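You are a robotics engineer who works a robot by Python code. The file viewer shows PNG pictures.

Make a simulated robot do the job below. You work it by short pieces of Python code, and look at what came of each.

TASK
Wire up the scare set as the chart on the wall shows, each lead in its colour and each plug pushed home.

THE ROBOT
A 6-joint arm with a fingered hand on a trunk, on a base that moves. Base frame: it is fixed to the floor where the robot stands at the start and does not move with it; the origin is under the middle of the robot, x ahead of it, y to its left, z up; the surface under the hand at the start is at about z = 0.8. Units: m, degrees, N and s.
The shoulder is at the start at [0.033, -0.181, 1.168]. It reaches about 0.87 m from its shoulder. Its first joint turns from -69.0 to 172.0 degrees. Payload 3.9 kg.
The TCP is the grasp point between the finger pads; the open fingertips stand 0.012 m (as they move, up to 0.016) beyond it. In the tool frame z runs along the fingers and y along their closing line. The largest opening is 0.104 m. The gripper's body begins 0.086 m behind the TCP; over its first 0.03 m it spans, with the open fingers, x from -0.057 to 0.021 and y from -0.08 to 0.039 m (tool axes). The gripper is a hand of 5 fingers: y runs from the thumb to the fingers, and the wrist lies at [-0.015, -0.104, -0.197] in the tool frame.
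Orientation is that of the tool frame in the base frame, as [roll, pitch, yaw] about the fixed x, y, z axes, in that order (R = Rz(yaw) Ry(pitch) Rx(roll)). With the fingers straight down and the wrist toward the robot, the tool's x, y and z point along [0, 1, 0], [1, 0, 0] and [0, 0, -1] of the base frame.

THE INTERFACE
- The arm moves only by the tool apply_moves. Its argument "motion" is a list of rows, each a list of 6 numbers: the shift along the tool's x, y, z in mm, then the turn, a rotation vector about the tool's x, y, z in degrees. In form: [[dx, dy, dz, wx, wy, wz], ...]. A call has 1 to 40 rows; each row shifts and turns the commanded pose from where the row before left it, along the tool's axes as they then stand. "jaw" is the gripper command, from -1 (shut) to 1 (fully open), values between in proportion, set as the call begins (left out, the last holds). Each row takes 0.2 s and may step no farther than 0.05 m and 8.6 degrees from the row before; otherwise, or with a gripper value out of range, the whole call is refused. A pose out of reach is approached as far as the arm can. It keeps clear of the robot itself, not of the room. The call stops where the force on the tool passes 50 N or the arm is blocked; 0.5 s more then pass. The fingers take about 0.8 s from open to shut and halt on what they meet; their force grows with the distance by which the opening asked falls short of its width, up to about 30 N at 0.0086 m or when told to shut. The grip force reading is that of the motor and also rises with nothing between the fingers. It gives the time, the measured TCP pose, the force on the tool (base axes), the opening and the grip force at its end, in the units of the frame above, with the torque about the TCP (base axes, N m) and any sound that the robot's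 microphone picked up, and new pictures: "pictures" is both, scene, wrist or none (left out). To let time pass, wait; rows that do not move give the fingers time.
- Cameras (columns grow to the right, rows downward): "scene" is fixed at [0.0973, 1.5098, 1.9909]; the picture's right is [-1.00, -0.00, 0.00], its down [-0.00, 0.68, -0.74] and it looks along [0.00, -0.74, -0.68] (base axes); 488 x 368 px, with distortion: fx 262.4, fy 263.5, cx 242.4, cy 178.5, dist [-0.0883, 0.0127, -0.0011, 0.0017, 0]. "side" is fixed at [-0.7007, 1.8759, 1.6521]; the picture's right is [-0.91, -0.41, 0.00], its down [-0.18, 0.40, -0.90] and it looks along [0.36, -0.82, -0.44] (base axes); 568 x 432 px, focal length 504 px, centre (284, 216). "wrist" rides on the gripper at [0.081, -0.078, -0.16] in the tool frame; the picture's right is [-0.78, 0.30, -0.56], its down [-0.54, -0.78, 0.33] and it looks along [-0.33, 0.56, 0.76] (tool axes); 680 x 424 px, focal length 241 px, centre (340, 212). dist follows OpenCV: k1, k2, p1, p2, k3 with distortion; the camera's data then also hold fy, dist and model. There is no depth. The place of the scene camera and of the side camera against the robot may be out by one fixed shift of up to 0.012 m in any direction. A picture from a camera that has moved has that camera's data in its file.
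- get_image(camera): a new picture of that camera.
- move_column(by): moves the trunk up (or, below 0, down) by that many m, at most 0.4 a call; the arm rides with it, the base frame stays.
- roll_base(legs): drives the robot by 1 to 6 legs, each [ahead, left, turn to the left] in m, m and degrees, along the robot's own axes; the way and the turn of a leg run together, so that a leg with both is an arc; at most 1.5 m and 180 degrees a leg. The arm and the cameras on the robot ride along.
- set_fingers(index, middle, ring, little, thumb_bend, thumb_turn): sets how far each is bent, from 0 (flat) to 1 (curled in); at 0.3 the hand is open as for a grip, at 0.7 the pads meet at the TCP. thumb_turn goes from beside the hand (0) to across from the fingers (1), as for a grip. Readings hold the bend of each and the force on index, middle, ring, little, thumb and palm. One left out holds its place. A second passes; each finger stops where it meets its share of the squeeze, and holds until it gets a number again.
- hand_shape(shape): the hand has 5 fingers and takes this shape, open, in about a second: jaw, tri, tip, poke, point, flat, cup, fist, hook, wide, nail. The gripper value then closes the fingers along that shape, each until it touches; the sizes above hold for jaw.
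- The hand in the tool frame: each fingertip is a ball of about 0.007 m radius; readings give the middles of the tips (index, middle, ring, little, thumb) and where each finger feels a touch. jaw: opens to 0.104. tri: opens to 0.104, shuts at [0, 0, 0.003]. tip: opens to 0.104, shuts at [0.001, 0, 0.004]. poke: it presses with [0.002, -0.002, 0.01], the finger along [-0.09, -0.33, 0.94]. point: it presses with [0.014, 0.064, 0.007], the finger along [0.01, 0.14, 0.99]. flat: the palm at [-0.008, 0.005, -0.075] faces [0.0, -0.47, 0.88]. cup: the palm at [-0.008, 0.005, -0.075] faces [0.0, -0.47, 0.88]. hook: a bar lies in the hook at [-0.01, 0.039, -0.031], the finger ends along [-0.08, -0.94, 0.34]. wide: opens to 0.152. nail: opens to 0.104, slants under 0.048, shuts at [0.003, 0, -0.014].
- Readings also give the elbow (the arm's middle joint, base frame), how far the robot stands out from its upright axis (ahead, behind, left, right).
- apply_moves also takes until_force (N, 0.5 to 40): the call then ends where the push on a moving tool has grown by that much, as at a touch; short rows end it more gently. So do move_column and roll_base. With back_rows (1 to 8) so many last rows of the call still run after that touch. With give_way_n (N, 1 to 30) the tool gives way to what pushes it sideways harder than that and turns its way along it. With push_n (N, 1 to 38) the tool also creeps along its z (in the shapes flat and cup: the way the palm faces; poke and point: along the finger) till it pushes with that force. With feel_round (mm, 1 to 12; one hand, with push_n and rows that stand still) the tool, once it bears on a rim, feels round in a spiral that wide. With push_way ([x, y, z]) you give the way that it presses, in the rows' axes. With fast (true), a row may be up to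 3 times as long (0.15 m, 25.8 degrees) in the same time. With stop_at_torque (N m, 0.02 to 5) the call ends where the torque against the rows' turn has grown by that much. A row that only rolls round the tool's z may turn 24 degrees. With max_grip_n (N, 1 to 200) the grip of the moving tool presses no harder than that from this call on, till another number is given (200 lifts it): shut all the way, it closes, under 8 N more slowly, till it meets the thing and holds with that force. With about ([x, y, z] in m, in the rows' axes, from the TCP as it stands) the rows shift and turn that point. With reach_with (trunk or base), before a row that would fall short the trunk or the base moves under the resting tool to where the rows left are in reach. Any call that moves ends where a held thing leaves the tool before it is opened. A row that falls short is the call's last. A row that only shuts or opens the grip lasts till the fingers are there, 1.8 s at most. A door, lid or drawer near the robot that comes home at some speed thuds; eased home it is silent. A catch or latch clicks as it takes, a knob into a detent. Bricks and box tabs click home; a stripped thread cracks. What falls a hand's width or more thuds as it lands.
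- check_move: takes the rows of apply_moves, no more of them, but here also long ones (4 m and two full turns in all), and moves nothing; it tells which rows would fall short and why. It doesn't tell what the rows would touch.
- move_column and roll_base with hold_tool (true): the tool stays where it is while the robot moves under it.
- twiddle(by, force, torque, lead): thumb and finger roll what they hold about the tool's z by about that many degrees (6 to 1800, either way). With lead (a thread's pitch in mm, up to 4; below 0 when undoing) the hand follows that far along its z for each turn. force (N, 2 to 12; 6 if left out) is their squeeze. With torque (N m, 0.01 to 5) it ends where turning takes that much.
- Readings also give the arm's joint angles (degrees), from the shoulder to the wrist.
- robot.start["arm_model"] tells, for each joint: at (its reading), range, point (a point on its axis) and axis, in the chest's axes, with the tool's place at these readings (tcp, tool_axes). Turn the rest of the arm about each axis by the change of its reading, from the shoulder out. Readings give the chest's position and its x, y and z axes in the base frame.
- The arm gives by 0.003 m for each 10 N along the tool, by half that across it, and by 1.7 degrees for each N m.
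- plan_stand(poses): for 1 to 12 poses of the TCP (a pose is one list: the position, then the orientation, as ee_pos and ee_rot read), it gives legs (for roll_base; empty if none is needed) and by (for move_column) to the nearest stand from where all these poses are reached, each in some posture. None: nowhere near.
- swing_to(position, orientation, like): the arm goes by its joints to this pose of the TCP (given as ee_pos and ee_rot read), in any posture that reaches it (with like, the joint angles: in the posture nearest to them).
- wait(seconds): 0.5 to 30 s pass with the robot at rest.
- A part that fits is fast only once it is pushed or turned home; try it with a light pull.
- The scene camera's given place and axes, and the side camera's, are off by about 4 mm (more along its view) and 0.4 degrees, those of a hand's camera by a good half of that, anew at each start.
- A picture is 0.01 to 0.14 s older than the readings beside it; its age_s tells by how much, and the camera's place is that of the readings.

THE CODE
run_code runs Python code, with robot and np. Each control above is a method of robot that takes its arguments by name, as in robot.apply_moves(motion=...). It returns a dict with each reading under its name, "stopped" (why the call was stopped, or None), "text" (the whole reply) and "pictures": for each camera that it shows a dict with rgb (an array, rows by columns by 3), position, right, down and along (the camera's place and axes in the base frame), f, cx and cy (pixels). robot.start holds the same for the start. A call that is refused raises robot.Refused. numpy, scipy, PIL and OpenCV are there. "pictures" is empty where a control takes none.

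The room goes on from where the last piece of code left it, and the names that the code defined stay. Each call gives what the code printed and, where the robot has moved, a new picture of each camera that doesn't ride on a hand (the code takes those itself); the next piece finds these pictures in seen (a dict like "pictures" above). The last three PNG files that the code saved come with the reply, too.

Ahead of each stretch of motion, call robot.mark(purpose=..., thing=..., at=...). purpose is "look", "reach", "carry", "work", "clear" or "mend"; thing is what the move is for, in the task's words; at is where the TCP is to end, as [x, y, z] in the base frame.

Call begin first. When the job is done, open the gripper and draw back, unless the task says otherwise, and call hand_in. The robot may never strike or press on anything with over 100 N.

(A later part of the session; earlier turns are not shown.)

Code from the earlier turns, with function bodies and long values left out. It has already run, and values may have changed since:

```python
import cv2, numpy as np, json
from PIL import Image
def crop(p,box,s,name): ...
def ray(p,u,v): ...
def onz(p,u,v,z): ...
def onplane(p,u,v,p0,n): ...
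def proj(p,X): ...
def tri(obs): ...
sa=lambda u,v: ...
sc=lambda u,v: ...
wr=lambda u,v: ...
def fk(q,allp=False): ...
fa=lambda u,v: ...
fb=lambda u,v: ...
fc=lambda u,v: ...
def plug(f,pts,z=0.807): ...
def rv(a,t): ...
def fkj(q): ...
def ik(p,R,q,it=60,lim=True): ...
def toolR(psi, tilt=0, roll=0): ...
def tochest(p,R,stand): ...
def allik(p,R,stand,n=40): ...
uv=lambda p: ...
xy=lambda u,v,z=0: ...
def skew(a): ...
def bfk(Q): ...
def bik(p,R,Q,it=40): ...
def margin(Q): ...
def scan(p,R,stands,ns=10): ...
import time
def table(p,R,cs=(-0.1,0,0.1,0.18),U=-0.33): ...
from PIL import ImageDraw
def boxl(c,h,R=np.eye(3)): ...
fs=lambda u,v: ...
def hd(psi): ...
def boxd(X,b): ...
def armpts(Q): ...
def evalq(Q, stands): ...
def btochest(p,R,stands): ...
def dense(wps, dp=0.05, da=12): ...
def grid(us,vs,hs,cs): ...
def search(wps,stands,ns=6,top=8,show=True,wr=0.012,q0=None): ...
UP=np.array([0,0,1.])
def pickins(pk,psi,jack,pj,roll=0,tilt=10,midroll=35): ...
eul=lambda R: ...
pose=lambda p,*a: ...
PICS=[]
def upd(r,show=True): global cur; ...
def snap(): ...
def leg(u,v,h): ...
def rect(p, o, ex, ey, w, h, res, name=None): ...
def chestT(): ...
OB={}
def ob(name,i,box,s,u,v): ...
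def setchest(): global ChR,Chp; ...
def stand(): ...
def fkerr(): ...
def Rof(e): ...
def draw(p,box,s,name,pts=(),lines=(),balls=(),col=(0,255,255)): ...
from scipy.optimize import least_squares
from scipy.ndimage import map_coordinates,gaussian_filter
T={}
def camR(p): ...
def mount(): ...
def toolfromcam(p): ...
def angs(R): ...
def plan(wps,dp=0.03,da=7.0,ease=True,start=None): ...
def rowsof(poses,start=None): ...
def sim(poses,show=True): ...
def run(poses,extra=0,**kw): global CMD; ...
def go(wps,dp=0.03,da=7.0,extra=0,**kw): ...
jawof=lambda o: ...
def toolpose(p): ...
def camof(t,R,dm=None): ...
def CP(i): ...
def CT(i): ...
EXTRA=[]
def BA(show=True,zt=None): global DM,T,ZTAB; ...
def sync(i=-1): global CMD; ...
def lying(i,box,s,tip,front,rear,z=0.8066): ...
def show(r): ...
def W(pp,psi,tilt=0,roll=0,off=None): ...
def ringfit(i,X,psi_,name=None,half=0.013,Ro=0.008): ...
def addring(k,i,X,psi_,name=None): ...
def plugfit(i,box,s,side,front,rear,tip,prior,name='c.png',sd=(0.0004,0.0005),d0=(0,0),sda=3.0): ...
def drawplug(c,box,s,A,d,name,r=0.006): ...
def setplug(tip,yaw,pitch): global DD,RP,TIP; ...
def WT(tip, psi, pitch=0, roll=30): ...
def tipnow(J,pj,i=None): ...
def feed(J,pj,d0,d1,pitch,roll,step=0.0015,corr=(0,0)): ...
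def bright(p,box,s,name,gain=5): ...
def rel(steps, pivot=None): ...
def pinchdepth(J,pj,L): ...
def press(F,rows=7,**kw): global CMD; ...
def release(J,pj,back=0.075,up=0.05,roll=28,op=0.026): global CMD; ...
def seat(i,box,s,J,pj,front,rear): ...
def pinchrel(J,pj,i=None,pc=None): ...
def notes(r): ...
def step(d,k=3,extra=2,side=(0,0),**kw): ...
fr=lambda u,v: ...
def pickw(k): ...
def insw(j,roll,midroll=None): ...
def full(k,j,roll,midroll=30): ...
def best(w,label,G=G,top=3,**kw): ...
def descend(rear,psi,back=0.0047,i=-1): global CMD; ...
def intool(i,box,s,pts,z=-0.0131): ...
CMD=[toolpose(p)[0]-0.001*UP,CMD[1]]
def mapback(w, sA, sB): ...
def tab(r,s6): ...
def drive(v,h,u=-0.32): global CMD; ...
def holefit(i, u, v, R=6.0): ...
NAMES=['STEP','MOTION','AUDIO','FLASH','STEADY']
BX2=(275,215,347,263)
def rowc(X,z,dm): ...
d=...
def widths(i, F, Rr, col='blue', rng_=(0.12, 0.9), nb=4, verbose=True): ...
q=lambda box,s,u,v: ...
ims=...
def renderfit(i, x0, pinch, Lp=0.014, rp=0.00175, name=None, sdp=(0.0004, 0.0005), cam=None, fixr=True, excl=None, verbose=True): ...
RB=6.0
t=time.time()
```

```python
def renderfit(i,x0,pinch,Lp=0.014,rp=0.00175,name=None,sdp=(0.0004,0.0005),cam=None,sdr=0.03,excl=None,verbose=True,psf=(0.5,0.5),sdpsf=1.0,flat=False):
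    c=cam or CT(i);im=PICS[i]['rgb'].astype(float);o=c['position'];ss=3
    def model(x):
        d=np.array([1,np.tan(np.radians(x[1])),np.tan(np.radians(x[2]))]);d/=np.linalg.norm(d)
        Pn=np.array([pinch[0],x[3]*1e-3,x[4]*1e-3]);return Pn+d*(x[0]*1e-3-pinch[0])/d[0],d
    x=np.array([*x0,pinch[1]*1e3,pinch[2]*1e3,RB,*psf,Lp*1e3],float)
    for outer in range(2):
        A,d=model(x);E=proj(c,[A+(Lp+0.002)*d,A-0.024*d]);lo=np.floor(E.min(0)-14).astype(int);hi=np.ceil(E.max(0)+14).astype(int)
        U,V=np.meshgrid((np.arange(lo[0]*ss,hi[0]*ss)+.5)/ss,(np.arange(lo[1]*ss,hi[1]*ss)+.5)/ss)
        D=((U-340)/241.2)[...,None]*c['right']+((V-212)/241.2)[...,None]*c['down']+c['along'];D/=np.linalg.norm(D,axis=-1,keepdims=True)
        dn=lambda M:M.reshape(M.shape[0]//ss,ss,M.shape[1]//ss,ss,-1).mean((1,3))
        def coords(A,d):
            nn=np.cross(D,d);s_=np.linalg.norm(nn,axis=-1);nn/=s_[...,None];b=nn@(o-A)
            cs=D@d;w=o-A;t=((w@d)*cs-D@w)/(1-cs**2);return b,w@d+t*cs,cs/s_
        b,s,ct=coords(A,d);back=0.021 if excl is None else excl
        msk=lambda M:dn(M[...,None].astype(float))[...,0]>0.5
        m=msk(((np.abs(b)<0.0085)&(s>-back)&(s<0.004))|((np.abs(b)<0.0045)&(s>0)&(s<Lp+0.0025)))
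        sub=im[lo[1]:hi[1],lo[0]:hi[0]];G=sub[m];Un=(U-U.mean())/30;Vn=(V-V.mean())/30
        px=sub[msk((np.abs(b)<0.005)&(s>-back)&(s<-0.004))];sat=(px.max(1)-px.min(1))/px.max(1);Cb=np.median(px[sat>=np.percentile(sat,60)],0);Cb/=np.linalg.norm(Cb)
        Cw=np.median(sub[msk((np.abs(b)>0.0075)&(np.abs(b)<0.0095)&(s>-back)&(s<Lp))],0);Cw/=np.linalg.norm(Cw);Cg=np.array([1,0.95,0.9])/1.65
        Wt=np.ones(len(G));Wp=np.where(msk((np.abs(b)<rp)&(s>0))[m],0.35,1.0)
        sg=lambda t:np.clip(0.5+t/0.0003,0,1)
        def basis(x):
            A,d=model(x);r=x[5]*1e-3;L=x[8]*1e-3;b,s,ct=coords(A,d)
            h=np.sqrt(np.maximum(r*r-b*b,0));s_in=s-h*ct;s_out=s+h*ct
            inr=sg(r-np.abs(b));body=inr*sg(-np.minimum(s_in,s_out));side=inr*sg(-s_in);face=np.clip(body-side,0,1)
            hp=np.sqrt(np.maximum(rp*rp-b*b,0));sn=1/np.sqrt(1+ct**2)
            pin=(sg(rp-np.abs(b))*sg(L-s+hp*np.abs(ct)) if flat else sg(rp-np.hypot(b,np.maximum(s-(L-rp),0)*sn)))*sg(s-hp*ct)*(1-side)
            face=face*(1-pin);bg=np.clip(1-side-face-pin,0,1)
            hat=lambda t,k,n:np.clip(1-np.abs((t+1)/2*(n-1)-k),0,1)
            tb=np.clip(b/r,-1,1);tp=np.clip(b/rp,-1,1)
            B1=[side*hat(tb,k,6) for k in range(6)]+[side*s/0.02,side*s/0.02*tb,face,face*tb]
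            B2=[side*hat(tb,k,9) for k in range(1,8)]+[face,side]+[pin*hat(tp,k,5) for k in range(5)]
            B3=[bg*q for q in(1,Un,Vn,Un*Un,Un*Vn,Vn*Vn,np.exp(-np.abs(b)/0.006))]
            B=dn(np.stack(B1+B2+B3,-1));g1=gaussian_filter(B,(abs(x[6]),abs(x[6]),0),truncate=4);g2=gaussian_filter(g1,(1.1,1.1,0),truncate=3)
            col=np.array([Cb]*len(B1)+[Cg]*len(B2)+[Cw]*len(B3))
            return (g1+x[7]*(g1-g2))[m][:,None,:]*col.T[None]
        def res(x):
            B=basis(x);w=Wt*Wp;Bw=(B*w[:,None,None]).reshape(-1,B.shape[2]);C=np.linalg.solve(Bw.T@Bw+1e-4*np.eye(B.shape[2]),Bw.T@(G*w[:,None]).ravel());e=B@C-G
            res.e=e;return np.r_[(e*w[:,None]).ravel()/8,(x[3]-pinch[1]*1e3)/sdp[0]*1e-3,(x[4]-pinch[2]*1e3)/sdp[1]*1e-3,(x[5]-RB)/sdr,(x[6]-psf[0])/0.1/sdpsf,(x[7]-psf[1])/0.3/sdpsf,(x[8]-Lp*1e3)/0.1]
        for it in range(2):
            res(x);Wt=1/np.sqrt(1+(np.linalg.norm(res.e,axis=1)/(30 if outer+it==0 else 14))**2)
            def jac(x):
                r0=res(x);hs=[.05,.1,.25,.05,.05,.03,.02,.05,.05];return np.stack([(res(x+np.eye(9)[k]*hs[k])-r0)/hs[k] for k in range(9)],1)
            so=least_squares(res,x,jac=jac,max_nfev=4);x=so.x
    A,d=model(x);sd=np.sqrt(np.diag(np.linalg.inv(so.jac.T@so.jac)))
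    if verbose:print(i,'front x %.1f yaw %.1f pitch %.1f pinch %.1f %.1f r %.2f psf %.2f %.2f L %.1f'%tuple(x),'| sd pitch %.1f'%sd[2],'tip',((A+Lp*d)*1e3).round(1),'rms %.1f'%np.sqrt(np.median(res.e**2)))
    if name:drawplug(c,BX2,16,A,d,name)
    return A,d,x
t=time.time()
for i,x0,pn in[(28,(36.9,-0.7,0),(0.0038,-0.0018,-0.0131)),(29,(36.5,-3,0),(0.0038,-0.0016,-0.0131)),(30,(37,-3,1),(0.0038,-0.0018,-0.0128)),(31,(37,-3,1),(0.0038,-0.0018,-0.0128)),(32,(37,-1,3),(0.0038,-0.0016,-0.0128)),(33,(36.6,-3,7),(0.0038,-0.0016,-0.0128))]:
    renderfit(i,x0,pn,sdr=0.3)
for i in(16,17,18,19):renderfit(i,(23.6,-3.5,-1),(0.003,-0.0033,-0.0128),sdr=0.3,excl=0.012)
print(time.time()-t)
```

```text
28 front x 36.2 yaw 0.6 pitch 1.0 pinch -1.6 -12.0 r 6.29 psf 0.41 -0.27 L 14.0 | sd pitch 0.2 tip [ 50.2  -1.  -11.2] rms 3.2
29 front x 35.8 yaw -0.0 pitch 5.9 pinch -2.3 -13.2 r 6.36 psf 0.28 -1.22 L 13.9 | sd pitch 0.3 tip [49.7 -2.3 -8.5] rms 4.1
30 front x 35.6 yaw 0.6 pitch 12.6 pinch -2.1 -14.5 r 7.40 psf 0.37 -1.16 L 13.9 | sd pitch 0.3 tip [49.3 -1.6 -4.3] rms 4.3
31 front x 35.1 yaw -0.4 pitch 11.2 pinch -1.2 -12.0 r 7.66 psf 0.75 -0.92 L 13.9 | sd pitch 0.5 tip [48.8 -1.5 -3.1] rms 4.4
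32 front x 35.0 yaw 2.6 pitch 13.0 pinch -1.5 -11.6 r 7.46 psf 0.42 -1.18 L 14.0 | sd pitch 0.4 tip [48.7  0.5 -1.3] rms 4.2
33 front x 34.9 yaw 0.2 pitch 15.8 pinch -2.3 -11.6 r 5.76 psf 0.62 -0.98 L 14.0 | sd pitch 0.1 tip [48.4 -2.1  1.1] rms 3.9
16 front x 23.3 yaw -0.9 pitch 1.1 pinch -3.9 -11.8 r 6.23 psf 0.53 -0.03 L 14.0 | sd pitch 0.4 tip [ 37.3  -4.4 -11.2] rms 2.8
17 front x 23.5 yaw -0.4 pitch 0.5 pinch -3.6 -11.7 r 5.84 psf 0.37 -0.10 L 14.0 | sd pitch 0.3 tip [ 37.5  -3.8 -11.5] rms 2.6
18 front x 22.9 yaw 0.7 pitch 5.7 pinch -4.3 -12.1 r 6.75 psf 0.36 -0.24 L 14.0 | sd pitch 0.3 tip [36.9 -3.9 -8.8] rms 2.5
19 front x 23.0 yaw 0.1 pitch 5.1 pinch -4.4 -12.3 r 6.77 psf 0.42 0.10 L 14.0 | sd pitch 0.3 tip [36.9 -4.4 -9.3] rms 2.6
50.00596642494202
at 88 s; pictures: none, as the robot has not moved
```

```python
import inspect
from scipy.optimize import nnls
def nnsolve(B,g,free):
    H=B.T@B+1e-4*np.eye(B.shape[1]);y=B.T@g;Lc=np.linalg.cholesky(H);z=np.linalg.solve(Lc,y)
    M=np.hstack([Lc.T,-Lc.T[:,free]]);c=nnls(M,z,maxiter=2000)[0];C=c[:B.shape[1]].copy();C[free]-=c[B.shape[1]:];return C
def renderfit(i,x0,pinch,Lp=0.014,rp=0.00175,name=None,sdp=(0.0004,0.0005),cam=None,sdr=0.03,excl=None,verbose=True,psf=(0.45,0.5),sdpsf=1.0,flat=False):
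    c=cam or CT(i);im=PICS[i]['rgb'].astype(float);o=c['position'];ss=3
    def model(x):
        d=np.array([1,np.tan(np.radians(x[1])),np.tan(np.radians(x[2]))]);d/=np.linalg.norm(d)
        Pn=np.array([pinch[0],x[3]*1e-3,x[4]*1e-3]);return Pn+d*(x[0]*1e-3-pinch[0])/d[0],d
    x=np.array([*x0,pinch[1]*1e3,pinch[2]*1e3,RB,*psf,Lp*1e3],float)
    for outer in range(2):
        A,d=model(x);E=proj(c,[A+(Lp+0.002)*d,A-0.024*d]);lo=np.floor(E.min(0)-15).astype(int);hi=np.ceil(E.max(0)+15).astype(int)
        U,V=np.meshgrid((np.arange(lo[0]*ss,hi[0]*ss)+.5)/ss,(np.arange(lo[1]*ss,hi[1]*ss)+.5)/ss)
        D=((U-340)/241.2)[...,None]*c['right']+((V-212)/241.2)[...,None]*c['down']+c['along'];D/=np.linalg.norm(D,axis=-1,keepdims=True)
        dn=lambda M:M.reshape(M.shape[0]//ss,ss,M.shape[1]//ss,ss,-1).mean((1,3))
        def coords(A,d):
            nn=np.cross(D,d);s_=np.linalg.norm(nn,axis=-1);nn/=s_[...,None];b=nn@(o-A)
            cs=D@d;w=o-A;t=((w@d)*cs-D@w)/(1-cs**2);return b,w@d+t*cs,cs/s_
        b,s,ct=coords(A,d);back=0.021 if excl is None else excl
        msk=lambda M:dn(M[...,None].astype(float))[...,0]>0.5
        m=msk(((np.abs(b)<0.009)&(s>-back)&(s<0.004))|((np.abs(b)<0.0045)&(s>0)&(s<Lp+0.0025)))
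        sub=im[lo[1]:hi[1],lo[0]:hi[0]];G=sub[m];Un=(U-U.mean())/30;Vn=(V-V.mean())/30
        px=sub[msk((np.abs(b)<0.0052)&(s>-back)&(s<-0.004))];sat=(px.max(1)-px.min(1))/px.max(1);Cb=np.median(px[sat>=np.percentile(sat,75)],0);Cb/=np.linalg.norm(Cb)
        Cw=np.median(sub[msk((np.abs(b)>0.0075)&(np.abs(b)<0.0095)&(s>-back)&(s<Lp))],0);Cw/=np.linalg.norm(Cw);Cg=np.array([1,0.95,0.9])/1.65
        Wt=np.ones(len(G));Wp=np.where(msk((np.abs(b)<rp)&(s>0))[m],0.35,1.0)
        sg=lambda t:np.clip(0.5+t/0.0003,0,1)
        def basis(x):
            A,d=model(x);r=x[5]*1e-3;L=x[8]*1e-3;b,s,ct=coords(A,d)
            h=np.sqrt(np.maximum(r*r-b*b,0));s_in=s-h*ct;s_out=s+h*ct
            inr=sg(r-np.abs(b));body=inr*sg(-np.minimum(s_in,s_out));side=inr*sg(-s_in);face=np.clip(body-side,0,1)
            hp=np.sqrt(np.maximum(rp*rp-b*b,0));sn=1/np.sqrt(1+ct**2)
            pin=(sg(rp-np.abs(b))*sg(L-s+hp*np.abs(ct)) if flat else sg(rp-np.hypot(b,np.maximum(s-(L-rp),0)*sn)))*sg(s-hp*ct)*(1-side)
            face=face*(1-pin);bg=np.clip(1-side-face-pin,0,1)
            hat=lambda t,k,n:np.clip(1-np.abs((t+1)/2*(n-1)-k),0,1)
            tb=np.clip(b/r,-1,1);tp=np.clip(b/rp,-1,1);al=np.clip(-s/0.022,0,1)
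            B1=[side*hat(tb,k,6)*q for k in range(6) for q in(al,1-al)]+[face*hat(tb,k,2) for k in range(2)]
            B2=[side*hat(tb,k,9)*q for k in range(1,8) for q in(al,1-al)]+[face]+[pin*hat(tp,k,5) for k in range(5)]
            B3=[bg*q for q in(1,Un,Vn,Un*Un,Un*Vn,Vn*Vn,np.exp(-np.abs(b)/0.012))]
            B=dn(np.stack(B1+B2+B3,-1));g1=gaussian_filter(B,(abs(x[6]),abs(x[6]),0),truncate=4);g2=gaussian_filter(g1,(1.1,1.1,0),truncate=3)
            col=np.array([Cb]*len(B1)+[Cg]*len(B2)+[Cw]*len(B3))
            return (g1+x[7]*(g1-g2))[m][:,None,:]*col.T[None]
        def res(x):
            B=basis(x);w=Wt*Wp;Bw=(B*w[:,None,None]).reshape(-1,B.shape[2]);C=nnsolve(Bw,(G*w[:,None]).ravel(),np.arange(B.shape[2]-7,B.shape[2]));e=B@C-G
            res.e=e;return np.r_[(e*w[:,None]).ravel()/8,(x[3]-pinch[1]*1e3)/sdp[0]*1e-3,(x[4]-pinch[2]*1e3)/sdp[1]*1e-3,(x[5]-RB)/sdr,(x[6]-psf[0])/0.1/sdpsf,(x[7]-psf[1])/0.3/sdpsf,(x[8]-Lp*1e3)/0.1]
        for it in range(2):
            res(x);Wt=1/np.sqrt(1+(np.linalg.norm(res.e,axis=1)/(30 if outer+it==0 else 14))**2)
            def jac(x):
                r0=res(x);hs=[.05,.1,.25,.05,.05,.03,.02,.05,.05];return np.stack([(res(x+np.eye(9)[k]*hs[k])-r0)/hs[k] for k in range(9)],1)
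            so=least_squares(res,x,jac=jac,max_nfev=4);x=so.x
    A,d=model(x);sd=np.sqrt(np.diag(np.linalg.inv(so.jac.T@so.jac)))
    if verbose:print(i,'front x %.1f yaw %.1f pitch %.1f pinch %.1f %.1f r %.2f psf %.2f %.2f L %.1f'%tuple(x),'| sd pitch %.1f'%sd[2],'tip',((A+Lp*d)*1e3).round(1),'rms %.1f'%np.sqrt(np.median(res.e**2)))
    if name:drawplug(c,BX2,16,A,d,name)
    return A,d,x
t=time.time()
for i,x0,pn in[(28,(36.9,-0.7,0),(0.0038,-0.0018,-0.0131)),(29,(36.5,-3,0),(0.0038,-0.0016,-0.0131)),(30,(37,-3,1),(0.0038,-0.0018,-0.0128)),(31,(37,-3,1),(0.0038,-0.0018,-0.0128)),(32,(37,-1,3),(0.0038,-0.0016,-0.0128)),(33,(36.6,-3,7),(0.0038,-0.0016,-0.0128))]:
    renderfit(i,x0,pn,sdr=0.3)
for i in(16,17,18,19):renderfit(i,(23.6,-3.5,-1),(0.003,-0.0033,-0.0128),sdr=0.3,excl=0.012)
print(time.time()-t)
```

```text
28 front x 36.2 yaw -0.1 pitch 0.8 pinch -1.2 -11.8 r 6.10 psf 0.47 -0.29 L 14.0 | sd pitch 0.3 tip [ 50.2  -1.3 -11.2] rms 2.9
29 front x 36.3 yaw -0.9 pitch 3.3 pinch -2.4 -13.0 r 6.31 psf 0.35 -1.15 L 14.0 | sd pitch 0.3 tip [ 50.3  -3.1 -10.3] rms 3.8
30 front x 35.6 yaw -2.1 pitch 8.2 pinch -0.7 -11.9 r 7.25 psf 0.78 -0.45 L 13.9 | sd pitch 0.3 tip [49.4 -2.4 -5.4] rms 4.0
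31 front x 35.9 yaw -2.6 pitch 6.5 pinch -1.0 -12.2 r 7.16 psf 0.62 -0.44 L 14.0 | sd pitch 0.3 tip [49.8 -3.1 -7. ] rms 4.2
32 front x 35.5 yaw -0.3 pitch 9.9 pinch -0.2 -11.0 r 7.18 psf 0.65 -0.74 L 14.0 | sd pitch 0.3 tip [49.3 -0.5 -3.1] rms 4.3
33 front x 36.7 yaw -5.0 pitch 4.6 pinch -2.2 -11.5 r 5.87 psf 0.52 -0.34 L 14.0 | sd pitch 0.3 tip [50.6 -6.3 -7.7] rms 3.2
16 front x 23.1 yaw -1.2 pitch 0.4 pinch -3.6 -11.2 r 6.10 psf 0.46 -0.01 L 14.0 | sd pitch 0.4 tip [ 37.1  -4.3 -11. ] rms 3.0
17 front x 23.7 yaw -0.9 pitch 0.0 pinch -3.7 -12.2 r 5.81 psf 0.36 -0.12 L 14.0 | sd pitch 0.3 tip [ 37.7  -4.3 -12.1] rms 2.5
18 front x 23.1 yaw 0.1 pitch 4.4 pinch -3.9 -11.3 r 5.81 psf 0.36 -0.19 L 14.0 | sd pitch 0.3 tip [37.  -3.9 -8.7] rms 2.3
19 front x 23.1 yaw -1.3 pitch 2.6 pinch -3.9 -11.3 r 5.83 psf 0.40 0.04 L 14.0 | sd pitch 0.3 tip [37.1 -4.7 -9.8] rms 2.4
76.33816027641296
at 88 s; pictures: none, as the robot has not moved
```

```python
import matplotlib;matplotlib.use('Agg');import matplotlib.pyplot as plt
def prof(i,F,Rr,along,s0,s1,t0,t1):
    im=PICS[i]['rgb'].astype(float);F=np.array(F);a=np.array(Rr)-F;a/=np.linalg.norm(a);b=np.array([-a[1],a[0]])
    ss=np.arange(s0,s1,0.1);tt=np.arange(t0,t1,0.1);X=F+ss[:,None,None]*a+tt[None,:,None]*b
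    I=np.stack([map_coordinates(im[...,k],[X[...,1]-.5,X[...,0]-.5],order=3) for k in range(3)],-1)
    return (ss,I.mean(1)) if along else (tt,I.mean(0))
FR={29:(q((280,190),8,178,363),q((280,190),8,432,495)),31:(q((280,190),8,167,368),q((280,190),8,428,495)),32:(q((260,190),8,326,356),q((260,190),8,590,492)),33:(q((260,190),8,316,376),q((260,190),8,588,497))}
fig,ax=plt.subplots(4,3,figsize=(15,11))
for r_,i in enumerate(FR):
    for c_,args in enumerate([(False,6,16,-15,15),(True,-8,8,4,6),(True,-8,8,-6,-4)]):
        x,I=prof(i,*FR[i],*args)
        for k,cn in enumerate('rgb'):ax[r_,c_].plot(x,I[:,k],cn)
        ax[r_,c_].grid();ax[r_,c_].set_title(str(i))
plt.tight_layout();plt.savefig('a.png',dpi=85);plt.close()
```

```text
Traceback (most recent call last):
  File "code73", line 2, in <module>
    import matplotlib;matplotlib.use('Agg');import matplotlib.pyplot as plt
    ^^^^^^^^^^^^^^^^^
ModuleNotFoundError: No module named 'matplotlib'
at 88 s; pictures: none, as the robot has not moved
```

```python
def prof(i,F,Rr,along,s0,s1,t0,t1):
    im=PICS[i]['rgb'].astype(float);F=np.array(F);a=np.array(Rr)-F;a/=np.linalg.norm(a);b=np.array([-a[1],a[0]])
    ss=np.arange(s0,s1,0.1);tt=np.arange(t0,t1,0.1);X=F+ss[:,None,None]*a+tt[None,:,None]*b
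    I=np.stack([map_coordinates(im[...,k],[X[...,1]-.5,X[...,0]-.5],order=3) for k in range(3)],-1)
    return (ss,I.mean(1)) if along else (tt,I.mean(0))
def plots(L,name,nc=3,w=440,h=240,top=160):
    im=Image.new('RGB',(w*nc,h*((len(L)+nc-1)//nc)),'white');d=ImageDraw.Draw(im)
    for k,(lab,x,I) in enumerate(L):
        ox,oy=w*(k%nc),h*(k//nc);fx=lambda t:ox+10+(t-x[0])/(x[-1]-x[0])*(w-20);fy=lambda v:oy+h-20-v/top*(h-30)
        for t in range(int(np.ceil(x[0])),int(x[-1])+1):
            d.line([(fx(t),fy(0)),(fx(t),fy(top))],fill=(225,225,225))
            if t%2==0:d.text((fx(t)-4,oy+h-18),str(t),fill='black')
        for c_,col in enumerate([(220,0,0),(0,160,0),(0,0,255)]):d.line([(fx(a),fy(b)) for a,b in zip(x,I[:,c_])],fill=col)
        d.text((ox+12,oy+4),lab,fill='black')
    im.save(name)
FR={29:(q((280,190),8,178,363),q((280,190),8,432,495)),31:(q((280,190),8,167,368),q((280,190),8,428,495)),32:(q((260,190),8,326,356),q((260,190),8,590,492)),33:(q((260,190),8,316,376),q((260,190),8,588,497))}
plots([(str(i),*prof(i,*FR[i],*a)) for i in FR for a in[(False,6,16,-15,15),(True,-8,8,4,6),(True,-8,8,-6,-4)]],'a.png')
```

```text
at 88 s; pictures: a.png
```

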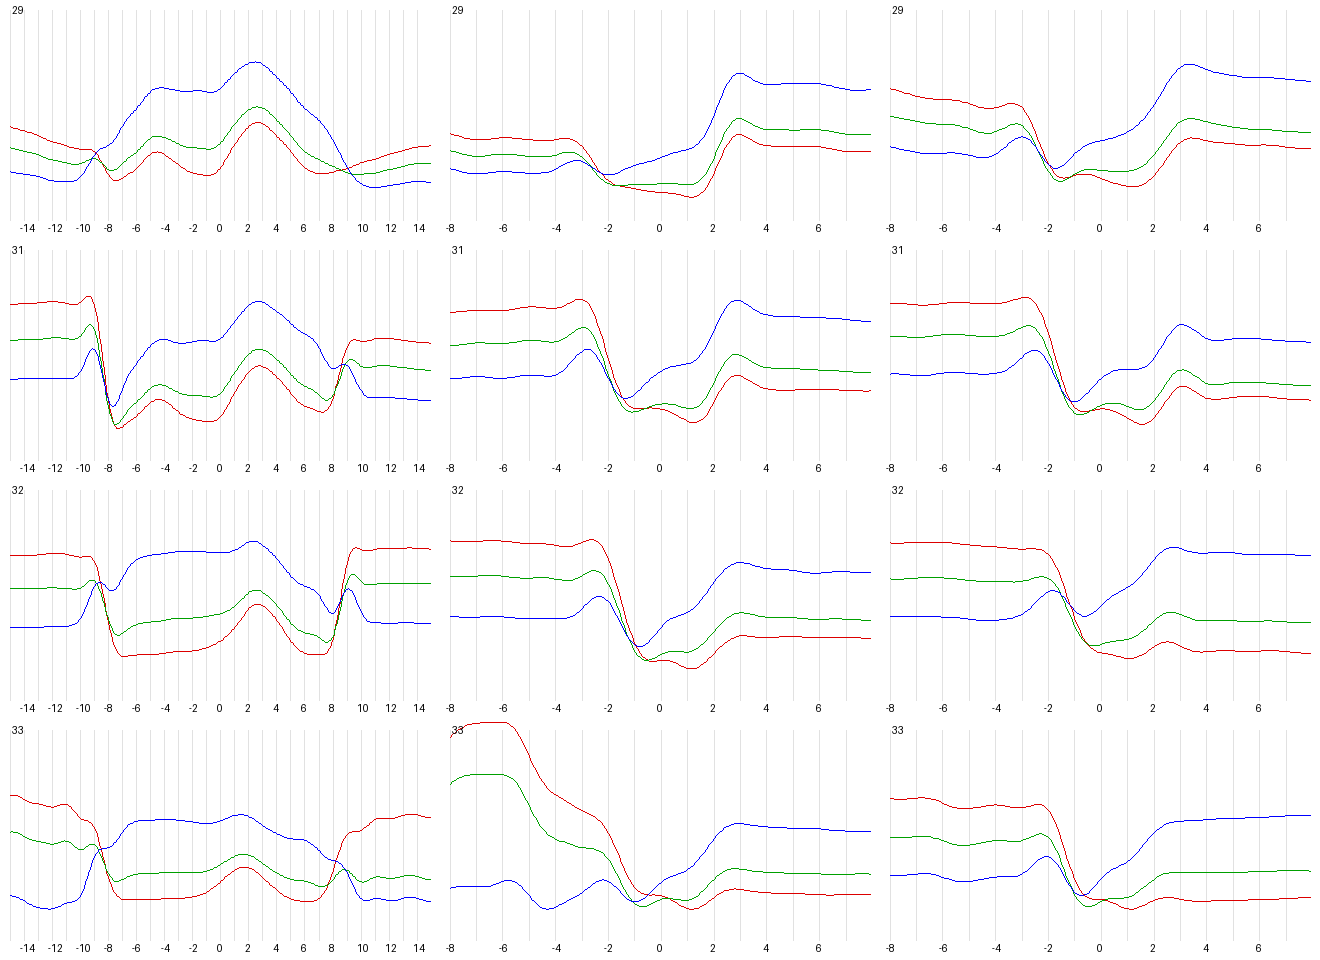

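```python
YC=np.array([[0.299,0.587,0.114],[-0.1687,-0.3313,0.5],[0.5,-0.4187,-0.0813]])
def renderfit(i,x0,pinch,Lp=0.014,rp=0.00175,name=None,sdp=(0.0004,0.0005),cam=None,sdr=0.03,excl=None,verbose=True,psf=(0.4,0.8),sdpsf=1.0,flat=False,cb=0.95):
    c=cam or CT(i);im=PICS[i]['rgb'].astype(float);o=c['position'];ss=3
    def model(x):
        d=np.array([1,np.tan(np.radians(x[1])),np.tan(np.radians(x[2]))]);d/=np.linalg.norm(d)
        Pn=np.array([pinch[0],x[3]*1e-3,x[4]*1e-3]);return Pn+d*(x[0]*1e-3-pinch[0])/d[0],d
    x=np.array([*x0,pinch[1]*1e3,pinch[2]*1e3,RB,*psf,Lp*1e3],float)
    for outer in range(2):
        A,d=model(x);E=proj(c,[A+(Lp+0.002)*d,A-0.024*d]);lo=np.floor(E.min(0)-15).astype(int);hi=np.ceil(E.max(0)+15).astype(int)
        U,V=np.meshgrid((np.arange(lo[0]*ss,hi[0]*ss)+.5)/ss,(np.arange(lo[1]*ss,hi[1]*ss)+.5)/ss)
        D=((U-340)/241.2)[...,None]*c['right']+((V-212)/241.2)[...,None]*c['down']+c['along'];D/=np.linalg.norm(D,axis=-1,keepdims=True)
        dn=lambda M:M.reshape(M.shape[0]//ss,ss,M.shape[1]//ss,ss,-1).mean((1,3))
        def coords(A,d):
            nn=np.cross(D,d);s_=np.linalg.norm(nn,axis=-1);nn/=s_[...,None];b=nn@(o-A)
            cs=D@d;w=o-A;t=((w@d)*cs-D@w)/(1-cs**2);return b,w@d+t*cs,cs/s_
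        b,s,ct=coords(A,d);back=0.021 if excl is None else excl
        msk=lambda M:dn(M[...,None].astype(float))[...,0]>0.5
        m=msk(((np.abs(b)<0.009)&(s>-back)&(s<0.004))|((np.abs(b)<rp+0.0028)&(s>0)&(s<Lp+0.0025)))
        sub=im[lo[1]:hi[1],lo[0]:hi[0]];G=sub[m]@YC.T;Un=(U-U.mean())/30;Vn=(V-V.mean())/30
        px=sub[msk((np.abs(b)<0.0048)&(s>-back)&(s<-0.004))];sat=(px.max(1)-px.min(1))/px.max(1);Cb=np.median(px[sat>=np.percentile(sat,75)],0);Cb/=np.linalg.norm(Cb)
        Cw=np.median(sub[msk((np.abs(b)>0.0078)&(np.abs(b)<0.0095)&(s>-back)&(s<Lp))],0);Cw/=np.linalg.norm(Cw);Cg=np.array([1,0.95,0.9])/1.65
        Wt=np.ones(len(G));Wp=np.where(msk((np.abs(b)<rp)&(s>0))[m],0.3,1.0)
        sg=lambda t:np.clip(0.5+t/0.0003,0,1)
        def basis(x):
            A,d=model(x);r=x[5]*1e-3;L=x[8]*1e-3;b,s,ct=coords(A,d)
            h=np.sqrt(np.maximum(r*r-b*b,0));s_in=s-h*ct;s_out=s+h*ct
            inr=sg(r-np.abs(b));body=inr*sg(-np.minimum(s_in,s_out));side=inr*sg(-s_in);face=np.clip(body-side,0,1)
            hp=np.sqrt(np.maximum(rp*rp-b*b,0));sn=1/np.sqrt(1+ct**2)
            pin=(sg(rp-np.abs(b))*sg(L-s+hp*np.abs(ct)) if flat else sg(rp-np.hypot(b,np.maximum(s-(L-rp),0)*sn)))*sg(s-hp*ct)*(1-side)
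            face=face*(1-pin);bg=np.clip(1-side-face-pin,0,1)
            hat=lambda t,k,n:np.clip(1-np.abs((t+1)/2*(n-1)-k),0,1)
            tb=np.clip(b/r,-1,1);tp=np.clip(b/rp,-1,1);al=np.clip(-s/0.022,0,1)
            B1=[side*hat(tb,k,6)*q for k in range(6) for q in(al,1-al)]+[face*hat(tb,k,2) for k in range(2)]
            B2=[side*hat(tb,k,9)*q for k in range(1,8) for q in(al,1-al)]+[face]+[pin*hat(tp,k,5) for k in range(5)]
            B3=[bg*q for q in(1,Un,Vn,Un*Un,Un*Vn,Vn*Vn,np.exp(-np.abs(b)/0.012))]
            B=dn(np.stack(B1+B2+B3,-1));g1=gaussian_filter(B,(abs(x[6]),abs(x[6]),0),truncate=4);g2=gaussian_filter(g1,(cb,cb,0),truncate=3)
            col=np.array([Cb]*len(B1)+[Cg]*len(B2)+[Cw]*len(B3))@YC.T
            return np.stack([(g1+x[7]*(g1-g2))[m]*col[:,0],g2[m]*col[:,1],g2[m]*col[:,2]],1)
        def res(x):
            B=basis(x);w=Wt*Wp;Bw=(B*w[:,None,None]).reshape(-1,B.shape[2]);C=nnsolve(Bw,(G*w[:,None]).ravel(),np.arange(B.shape[2]-7,B.shape[2]));e=B@C-G
            res.e=e;return np.r_[(e*w[:,None]).ravel()/4,(x[3]-pinch[1]*1e3)/sdp[0]*1e-3,(x[4]-pinch[2]*1e3)/sdp[1]*1e-3,(x[5]-RB)/sdr,(x[6]-psf[0])/0.1/sdpsf,(x[7]-psf[1])/0.3/sdpsf,(x[8]-Lp*1e3)/0.1]
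        for it in range(2):
            res(x);Wt=1/np.sqrt(1+(np.linalg.norm(res.e,axis=1)/(20 if outer+it==0 else 7))**2)
            def jac(x):
                r0=res(x);hs=[.05,.1,.25,.05,.05,.03,.02,.05,.05];return np.stack([(res(x+np.eye(9)[k]*hs[k])-r0)/hs[k] for k in range(9)],1)
            so=least_squares(res,x,jac=jac,max_nfev=4);x=so.x
    A,d=model(x);sd=np.sqrt(np.diag(np.linalg.inv(so.jac.T@so.jac)))
    if verbose:print(i,'front x %.1f yaw %.1f pitch %.1f pinch %.1f %.1f r %.2f psf %.2f %.2f L %.1f'%tuple(x),'| sd pitch %.1f'%sd[2],'tip',((A+Lp*d)*1e3).round(1),'rms %.1f'%np.sqrt(np.median(res.e**2)))
    if name:drawplug(c,BX2,16,A,d,name)
    return A,d,x
t=time.time()
for i,x0,pn in[(28,(36.9,-0.7,0),(0.0038,-0.0018,-0.0131)),(29,(36.5,-3,0),(0.0038,-0.0016,-0.0131)),(30,(37,-3,1),(0.0038,-0.0018,-0.0128)),(31,(37,-3,1),(0.0038,-0.0018,-0.0128)),(32,(37,-1,3),(0.0038,-0.0016,-0.0128)),(33,(36.6,-3,7),(0.0038,-0.0016,-0.0128))]:
    renderfit(i,x0,pn,sdr=0.3)
for i in(16,17,18,19):renderfit(i,(23.6,-3.5,-1),(0.003,-0.0033,-0.0128),sdr=0.3,excl=0.012)
print(time.time()-t)
```

```text
28 front x 36.3 yaw -0.3 pitch -0.0 pinch -1.3 -11.8 r 6.00 psf 0.37 0.31 L 14.0 | sd pitch 0.2 tip [ 50.3  -1.5 -11.8] rms 1.1
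29 front x 34.6 yaw -1.2 pitch 5.2 pinch -0.5 -9.2 r 6.60 psf 0.56 0.45 L 14.0 | sd pitch 0.2 tip [48.5 -1.4 -5.1] rms 1.6
30 front x 35.3 yaw -2.0 pitch 8.3 pinch -0.4 -11.1 r 7.24 psf 0.72 -0.38 L 13.9 | sd pitch 0.3 tip [49.1 -2.  -4.5] rms 2.0
31 front x 35.4 yaw -2.4 pitch 7.1 pinch -0.6 -11.2 r 7.18 psf 0.47 -0.20 L 14.0 | sd pitch 0.3 tip [49.3 -2.5 -5.5] rms 2.0
32 front x 35.6 yaw -0.5 pitch 9.9 pinch -0.2 -11.2 r 7.16 psf 0.58 -0.80 L 14.0 | sd pitch 0.3 tip [49.3 -0.6 -3.2] rms 2.1
33 front x 36.6 yaw -5.1 pitch 4.4 pinch -2.1 -11.2 r 5.92 psf 0.53 0.25 L 14.0 | sd pitch 0.3 tip [50.5 -6.3 -7.6] rms 1.3
16 front x 23.4 yaw -1.9 pitch -0.0 pinch -3.9 -11.9 r 5.94 psf 0.42 0.56 L 14.0 | sd pitch 0.4 tip [ 37.4  -5.  -11.9] rms 0.9
17 front x 23.6 yaw -0.7 pitch -0.1 pinch -3.7 -11.9 r 5.84 psf 0.39 0.86 L 14.0 | sd pitch 0.2 tip [ 37.6  -4.1 -12. ] rms 0.8
18 front x 22.8 yaw -0.5 pitch 3.4 pinch -3.6 -10.6 r 5.86 psf 0.40 0.55 L 13.9 | sd pitch 0.3 tip [36.8 -3.9 -8.6] rms 0.9
19 front x 22.7 yaw -1.3 pitch 2.5 pinch -3.4 -10.3 r 5.90 psf 0.44 1.04 L 13.9 | sd pitch 0.3 tip [36.7 -4.2 -8.8] rms 1.1
83.11433482170105
at 88 s; pictures: none, as the robot has not moved
```

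```python
def plugpose(i,F,Rr,px=0.0038,zp=-0.0126,p0=2.0,**kw):
    c=CT(i);b=onz(c,*Rr,zp);a=onz(c,*F,zp+0.028*np.tan(np.radians(p0)));d=a-b;d/=np.linalg.norm(d);pn=b+d*(px-b[0])/d[0]
    return renderfit(i,(a[0]*1e3,np.degrees(np.arctan2(d[1],d[0])),p0),pn,**kw)
RB=5.92
FR[30]=FR[31]
for i in(29,30,31,32,33):
    for p0 in(0,7):plugpose(i,*FR[i],p0=p0,sdr=0.05,psf=(0.42,0.6),sdpsf=0.3)
```

```text
29 front x 36.7 yaw -4.5 pitch -0.6 pinch -2.2 -11.8 r 5.94 psf 0.43 0.53 L 13.9 | sd pitch 0.2 tip [ 50.6  -5.9 -12.3] rms 1.2
29 front x 36.2 yaw -3.6 pitch 0.9 pinch -2.0 -11.1 r 5.98 psf 0.46 0.55 L 14.0 | sd pitch 0.2 tip [ 50.2  -4.9 -10.4] rms 1.2
30 front x 36.9 yaw -5.2 pitch 1.0 pinch -2.5 -12.0 r 5.81 psf 0.39 0.74 L 14.0 | sd pitch 0.2 tip [ 50.9  -6.7 -11.1] rms 1.0
30 front x 36.4 yaw -4.2 pitch 2.7 pinch -2.0 -10.9 r 5.87 psf 0.40 0.66 L 13.9 | sd pitch 0.2 tip [50.4 -5.5 -8.7] rms 1.0
31 front x 37.2 yaw -5.1 pitch 0.6 pinch -2.7 -12.3 r 5.78 psf 0.40 0.66 L 14.0 | sd pitch 0.1 tip [ 51.1  -6.9 -11.9] rms 1.0
31 front x 36.8 yaw -3.3 pitch 4.1 pinch -2.9 -12.6 r 5.82 psf 0.41 0.58 L 14.0 | sd pitch 0.2 tip [50.7 -5.6 -9.2] rms 1.0
32 front x 37.3 yaw -3.0 pitch 2.0 pinch -2.8 -12.8 r 5.81 psf 0.40 0.57 L 14.0 | sd pitch 0.1 tip [ 51.3  -5.3 -11.2] rms 1.0
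32 front x 36.8 yaw -2.2 pitch 3.5 pinch -2.3 -11.6 r 5.88 psf 0.40 0.56 L 14.0 | sd pitch 0.2 tip [50.8 -4.  -8.7] rms 1.0
33 front x 37.0 yaw -5.9 pitch 3.3 pinch -2.4 -12.0 r 5.83 psf 0.45 0.57 L 14.0 | sd pitch 0.2 tip [51.  -7.2 -9.3] rms 1.3
33 front x 36.9 yaw -5.7 pitch 3.8 pinch -2.3 -11.8 r 5.84 psf 0.45 0.56 L 14.0 | sd pitch 0.2 tip [50.8 -6.9 -8.7] rms 1.3
at 88 s; pictures: none, as the robot has not moved
```

```python
pj=-18.8;n=hd(pj);lf=hd(pj+90)
setplug([50.8,-6.8,-8.5],-5.5,4.3);J=T['AUDIO'].copy()
print('off',PICS[33]['pose'][0]-CMD[0]);sync(33)
r=go([WT(J-0.06*n+0.004*UP,pj,0,28),WT(J-0.036*n,pj,0,28)],dp=0.018,extra=2);show(r)
p=snap();tipnow(J,pj);tipnow(J,pj,-1);crop(p,(215,165,375,285),8,'a.png');print(proj(CP(-1),J))
```

```text
off [-0.0009  0.0011 -0.0004]
rows 6 min margin,sv,room,own [26.8797  0.0805  0.1151  0.136 ] max step 7.2 end [   7.   50.   61. -137.   83.  -53.]
t 90.5 stop None pos [0.9426, 0.1693, 0.8385] rot [-151.9, -1.2, -25.5] F [-0.5, 0.7, 0.2] T [0.01, 0.02, 0.01] open 0.0019 grip 4.5 q [7.2, 50.5, 0.0, 62.0, -137.0, 83.7, -52.2] 
  meas-cmd mm [ 1.8  0.9 -0.3] angs [-24.9   1.4  28.1] tips [[0.0043, 0.0076, -0.0136], [-0.0076, -0.0032, -0.0552], [0.0019, -0.0113, -0.0151]] ff [2.9, 0.1, 0.0, 0.1, 2.8, 0.0]
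{'finger forces': [2.9, 0.1, 0.0, 0.1, 2.8, 0.0], 'touch': [[0.0045, 0.0014, -0.0131], None, None, None, [0.0028, -0.0052, -0.0127]], 'mean force': [0.14, 0.05, -0.28], 'bend': [0.75, 0.98, 1.0, 1.0, 0.5, 1.0]} [[0.0043, 0.0076, -0.0136], [0.0019, -0.0113, -0.0151]]
pic 34
  tip vs jack: depth -34.6 left 1.6 up -0.4 | axis yaw 0.2 pitch -0.0 | F along 0.1 left 0.1 up -0.3
  tip vs jack: depth -34.8 left 0.4 up 0.5 | axis yaw 0.1 pitch -0.0 | F along 0.1 left 0.1 up -0.3
[230.585  205.2226]
at 91 s; pictures: scene, side, a.png
```

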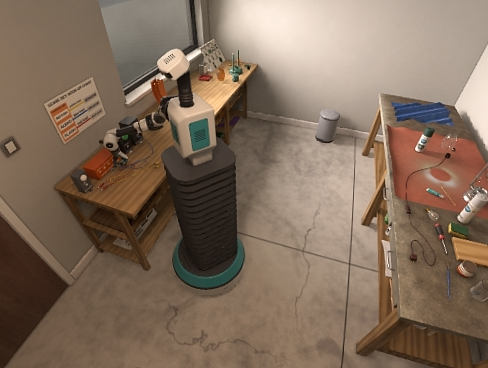

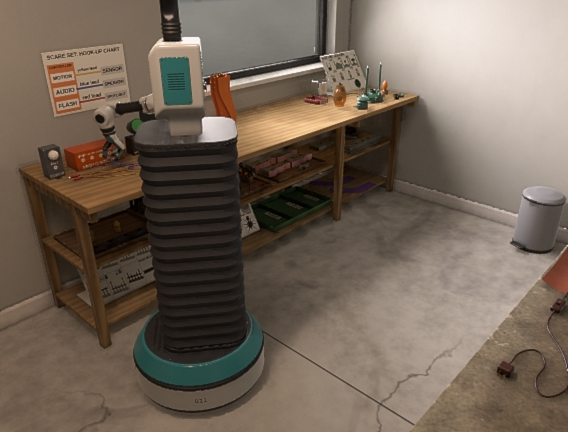

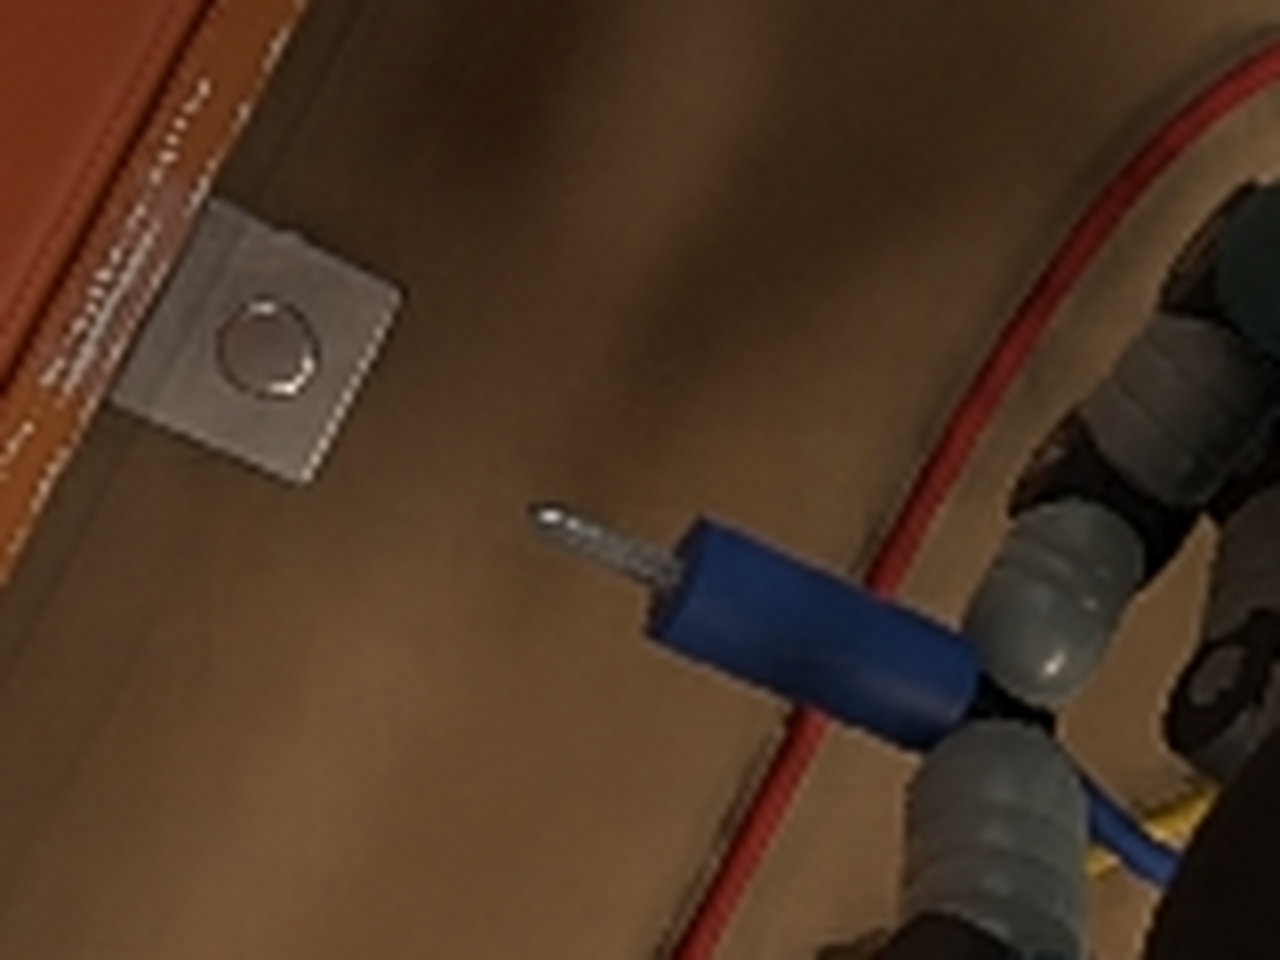

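```python
i=34
FR[i]=(q((215,165),8,675,578),q((215,165),8,948,697))
for p0 in(1,5,9):plugpose(i,*FR[i],p0=p0,sdr=0.05,psf=(0.42,0.6),sdpsf=0.3)
def band(i):
    out=[]
    for t0,t1 in((4,6),(-6,-4)):
        x,I=prof(i,*FR[i],True,-6,6,t0,t1);Y=I@YC[0];g=np.gradient(Y);a=np.argmin(np.where(x<0.5,g,0));b=np.argmax(np.where(x>x[a]+1,g,-9));out.append((round(x[a],1),round(x[b],1),round(x[b]-x[a],1)))
    return np.array(out).tolist()
for k in(29,31,32,33,34):print(k,band(k))
c=CP(i);e1=lf;t=np.linspace(0,2*np.pi,40)[:,None]
draw(c,(205,180,255,230),18,'a.png',lines=[J+0.008*(np.cos(t)*lf+np.sin(t)*UP)])
crop(PICS[i],(205,180,255,230),18,'b.png')
```

```text
34 front x 36.8 yaw -5.4 pitch 4.9 pinch -2.6 -12.1 r 5.80 psf 0.44 0.63 L 14.0 | sd pitch 0.2 tip [50.7 -7.  -8.1] rms 1.1
34 front x 36.8 yaw -5.1 pitch 5.7 pinch -2.6 -12.3 r 5.81 psf 0.44 0.64 L 14.0 | sd pitch 0.2 tip [50.7 -6.8 -7.7] rms 1.0
34 front x 36.7 yaw -4.7 pitch 6.6 pinch -2.7 -12.4 r 5.81 psf 0.44 0.64 L 14.0 | sd pitch 0.2 tip [50.6 -6.5 -7. ] rms 1.1
29 [[-2.6, 2.1, 4.7], [-2.4, 2.4, 4.8]]
31 [[-2.1, 2.0, 4.1], [-1.8, 2.3, 4.1]]
32 [[-1.6, 1.9, 3.5], [-1.2, 1.8, 3.0]]
33 [[-1.6, 1.8, 3.4], [-1.4, 1.7, 3.1]]
34 [[-1.4, 2.1, 3.5], [-1.2, 2.1, 3.3]]
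at 91 s; pictures: a.png, b.png
```

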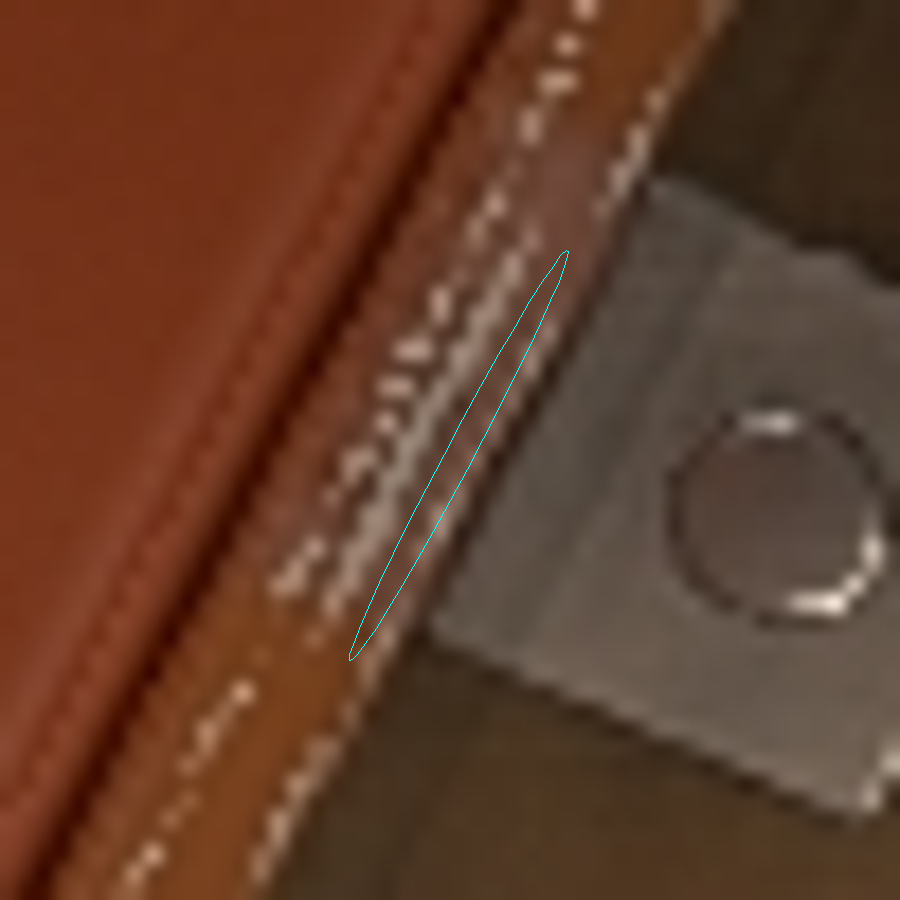

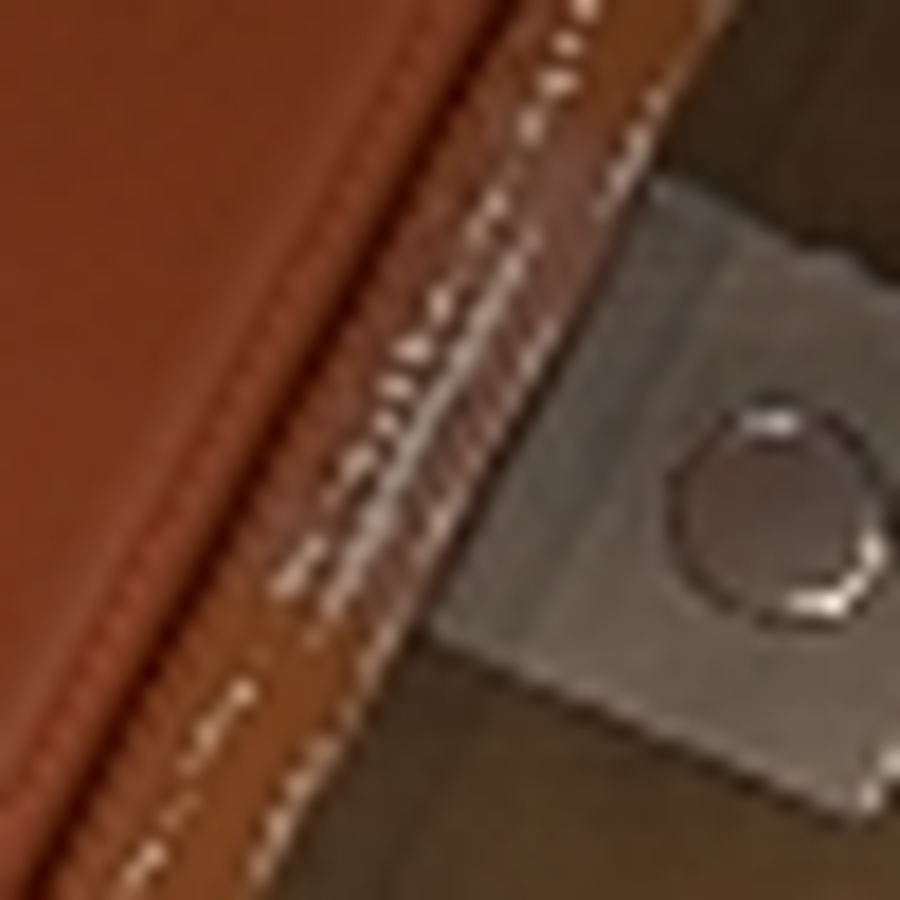

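```python
ob('AUDIO',34,(205,180),18,431,439)
ob('ctA',33,(60,40),4,601,526);ob('ctB',33,(60,40),4,558,607);ob('ctA',34,(215,165),8,407,293);ob('ctB',34,(215,165),8,302,487)
BA(show=['AUDIO','ctA','ctB'],zt=(0.7999,0.0005));J=T['AUDIO'].copy()
setplug([50.7,-6.8,-7.8],-5.1,5.5);tipnow(J,pj,34);print('off',PICS[34]['pose'][0]-CMD[0]);sync(34)
robot.mark(purpose='work',thing='blue plug into the AUDIO jack',at=WT(J+0.014*n,pj,0,28)[0].tolist())
P=plan([WT(J-0.022*n,pj,0,28),WT(J-0.008*n,pj,0,28)],dp=0.008)+feed(J,pj,-0.008,0.007,0,28);sim(P)
r=run(P,until_force=2.0);show(r);notes(r);tipnow(J,pj)
p=snap();tipnow(J,pj,-1);crop(p,(255,190,385,290),9,'a.png')
```

```text
cost 24.4 n 117 mount mm [ 0.2 -1.6  1.8] deg [-0.12  0.11 -0.01] sd [0.4 0.5 0.8] table 0.8001 0.4
AUDIO [1.0218 0.1366 0.8502] [0.5 0.4 0.9] [(33, -0.0, -0.0), (2, -0.1, 0.0), (34, 0.1, 0.2)]
ctA [0.9977 0.1325 0.8028] [0.5 0.5 1.5] [(33, 0.0, -0.1), (34, -0.0, 0.1)]
ctB [1.0055 0.1542 0.8005] [0.5 0.5 1.6] [(33, -0.1, 0.2), (34, 0.1, -0.2)]
  tip vs jack: depth -35.7 left 0.7 up 0.3 | axis yaw 0.3 pitch -1.3 | F along 0.1 left 0.1 up -0.3
off [0.0008 0.     0.0005]
rows 15 min margin,sv,room,own [21.1048  0.0712  0.0909  0.1318] max step 2.3 end [  18.   48.   48. -143.   81.  -60.]
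t 94.3 stop stopped in row 15: the force on the tool changed by as much as was asked; the commanded pose now lies on the row's line, as far along as the tool got pos [0.9802, 0.1573, 0.8379] rot [-151.8, -2.5, -26.0] F [-1.4, -0.1, 0.3] T [-0.04, 0.04, 0.0] open 0.0017 grip 4.8 q [16.2, 48.5, 0.0, 50.4, -142.1, 81.2, -58.8] 
  meas-cmd mm [-2.   3.2 -0.1] angs [-24.7   2.8  28.2] tips [[0.0043, 0.0058, -0.0138], [-0.0088, -0.0028, -0.0561], [0.0019, -0.0113, -0.0151]] ff [4.0, 0.0, 0.1, 0.0, 3.2, 0.1]
{'finger forces': [4.0, 0.0, 0.1, 0.0, 3.2, 0.1], 'touch': [[0.0042, 0.0013, -0.0133], None, None, None, [0.004, -0.0044, -0.0126]], 'mean force': None, 'bend': [0.76, 0.99, 1.0, 1.0, 0.5, 1.0]} [[0.0043, 0.0058, -0.0138], [0.0019, -0.0113, -0.0151]]
  NOTE ["stopped in row 15: the force on the tool changed by as much as was asked; the commanded pose now lies on the row's line, as far along as the tool got"]
  tip vs jack: depth 4.0 left 2.2 up -0.0 | axis yaw -0.1 pitch 0.1 | F along -1.3 left -0.5 up 0.3
pic 35
  tip vs jack: depth 3.9 left 1.4 up -0.1 | axis yaw -0.2 pitch 0.1 | F along -1.3 left -0.5 up 0.3
at 94 s; pictures: scene, side, a.png
```

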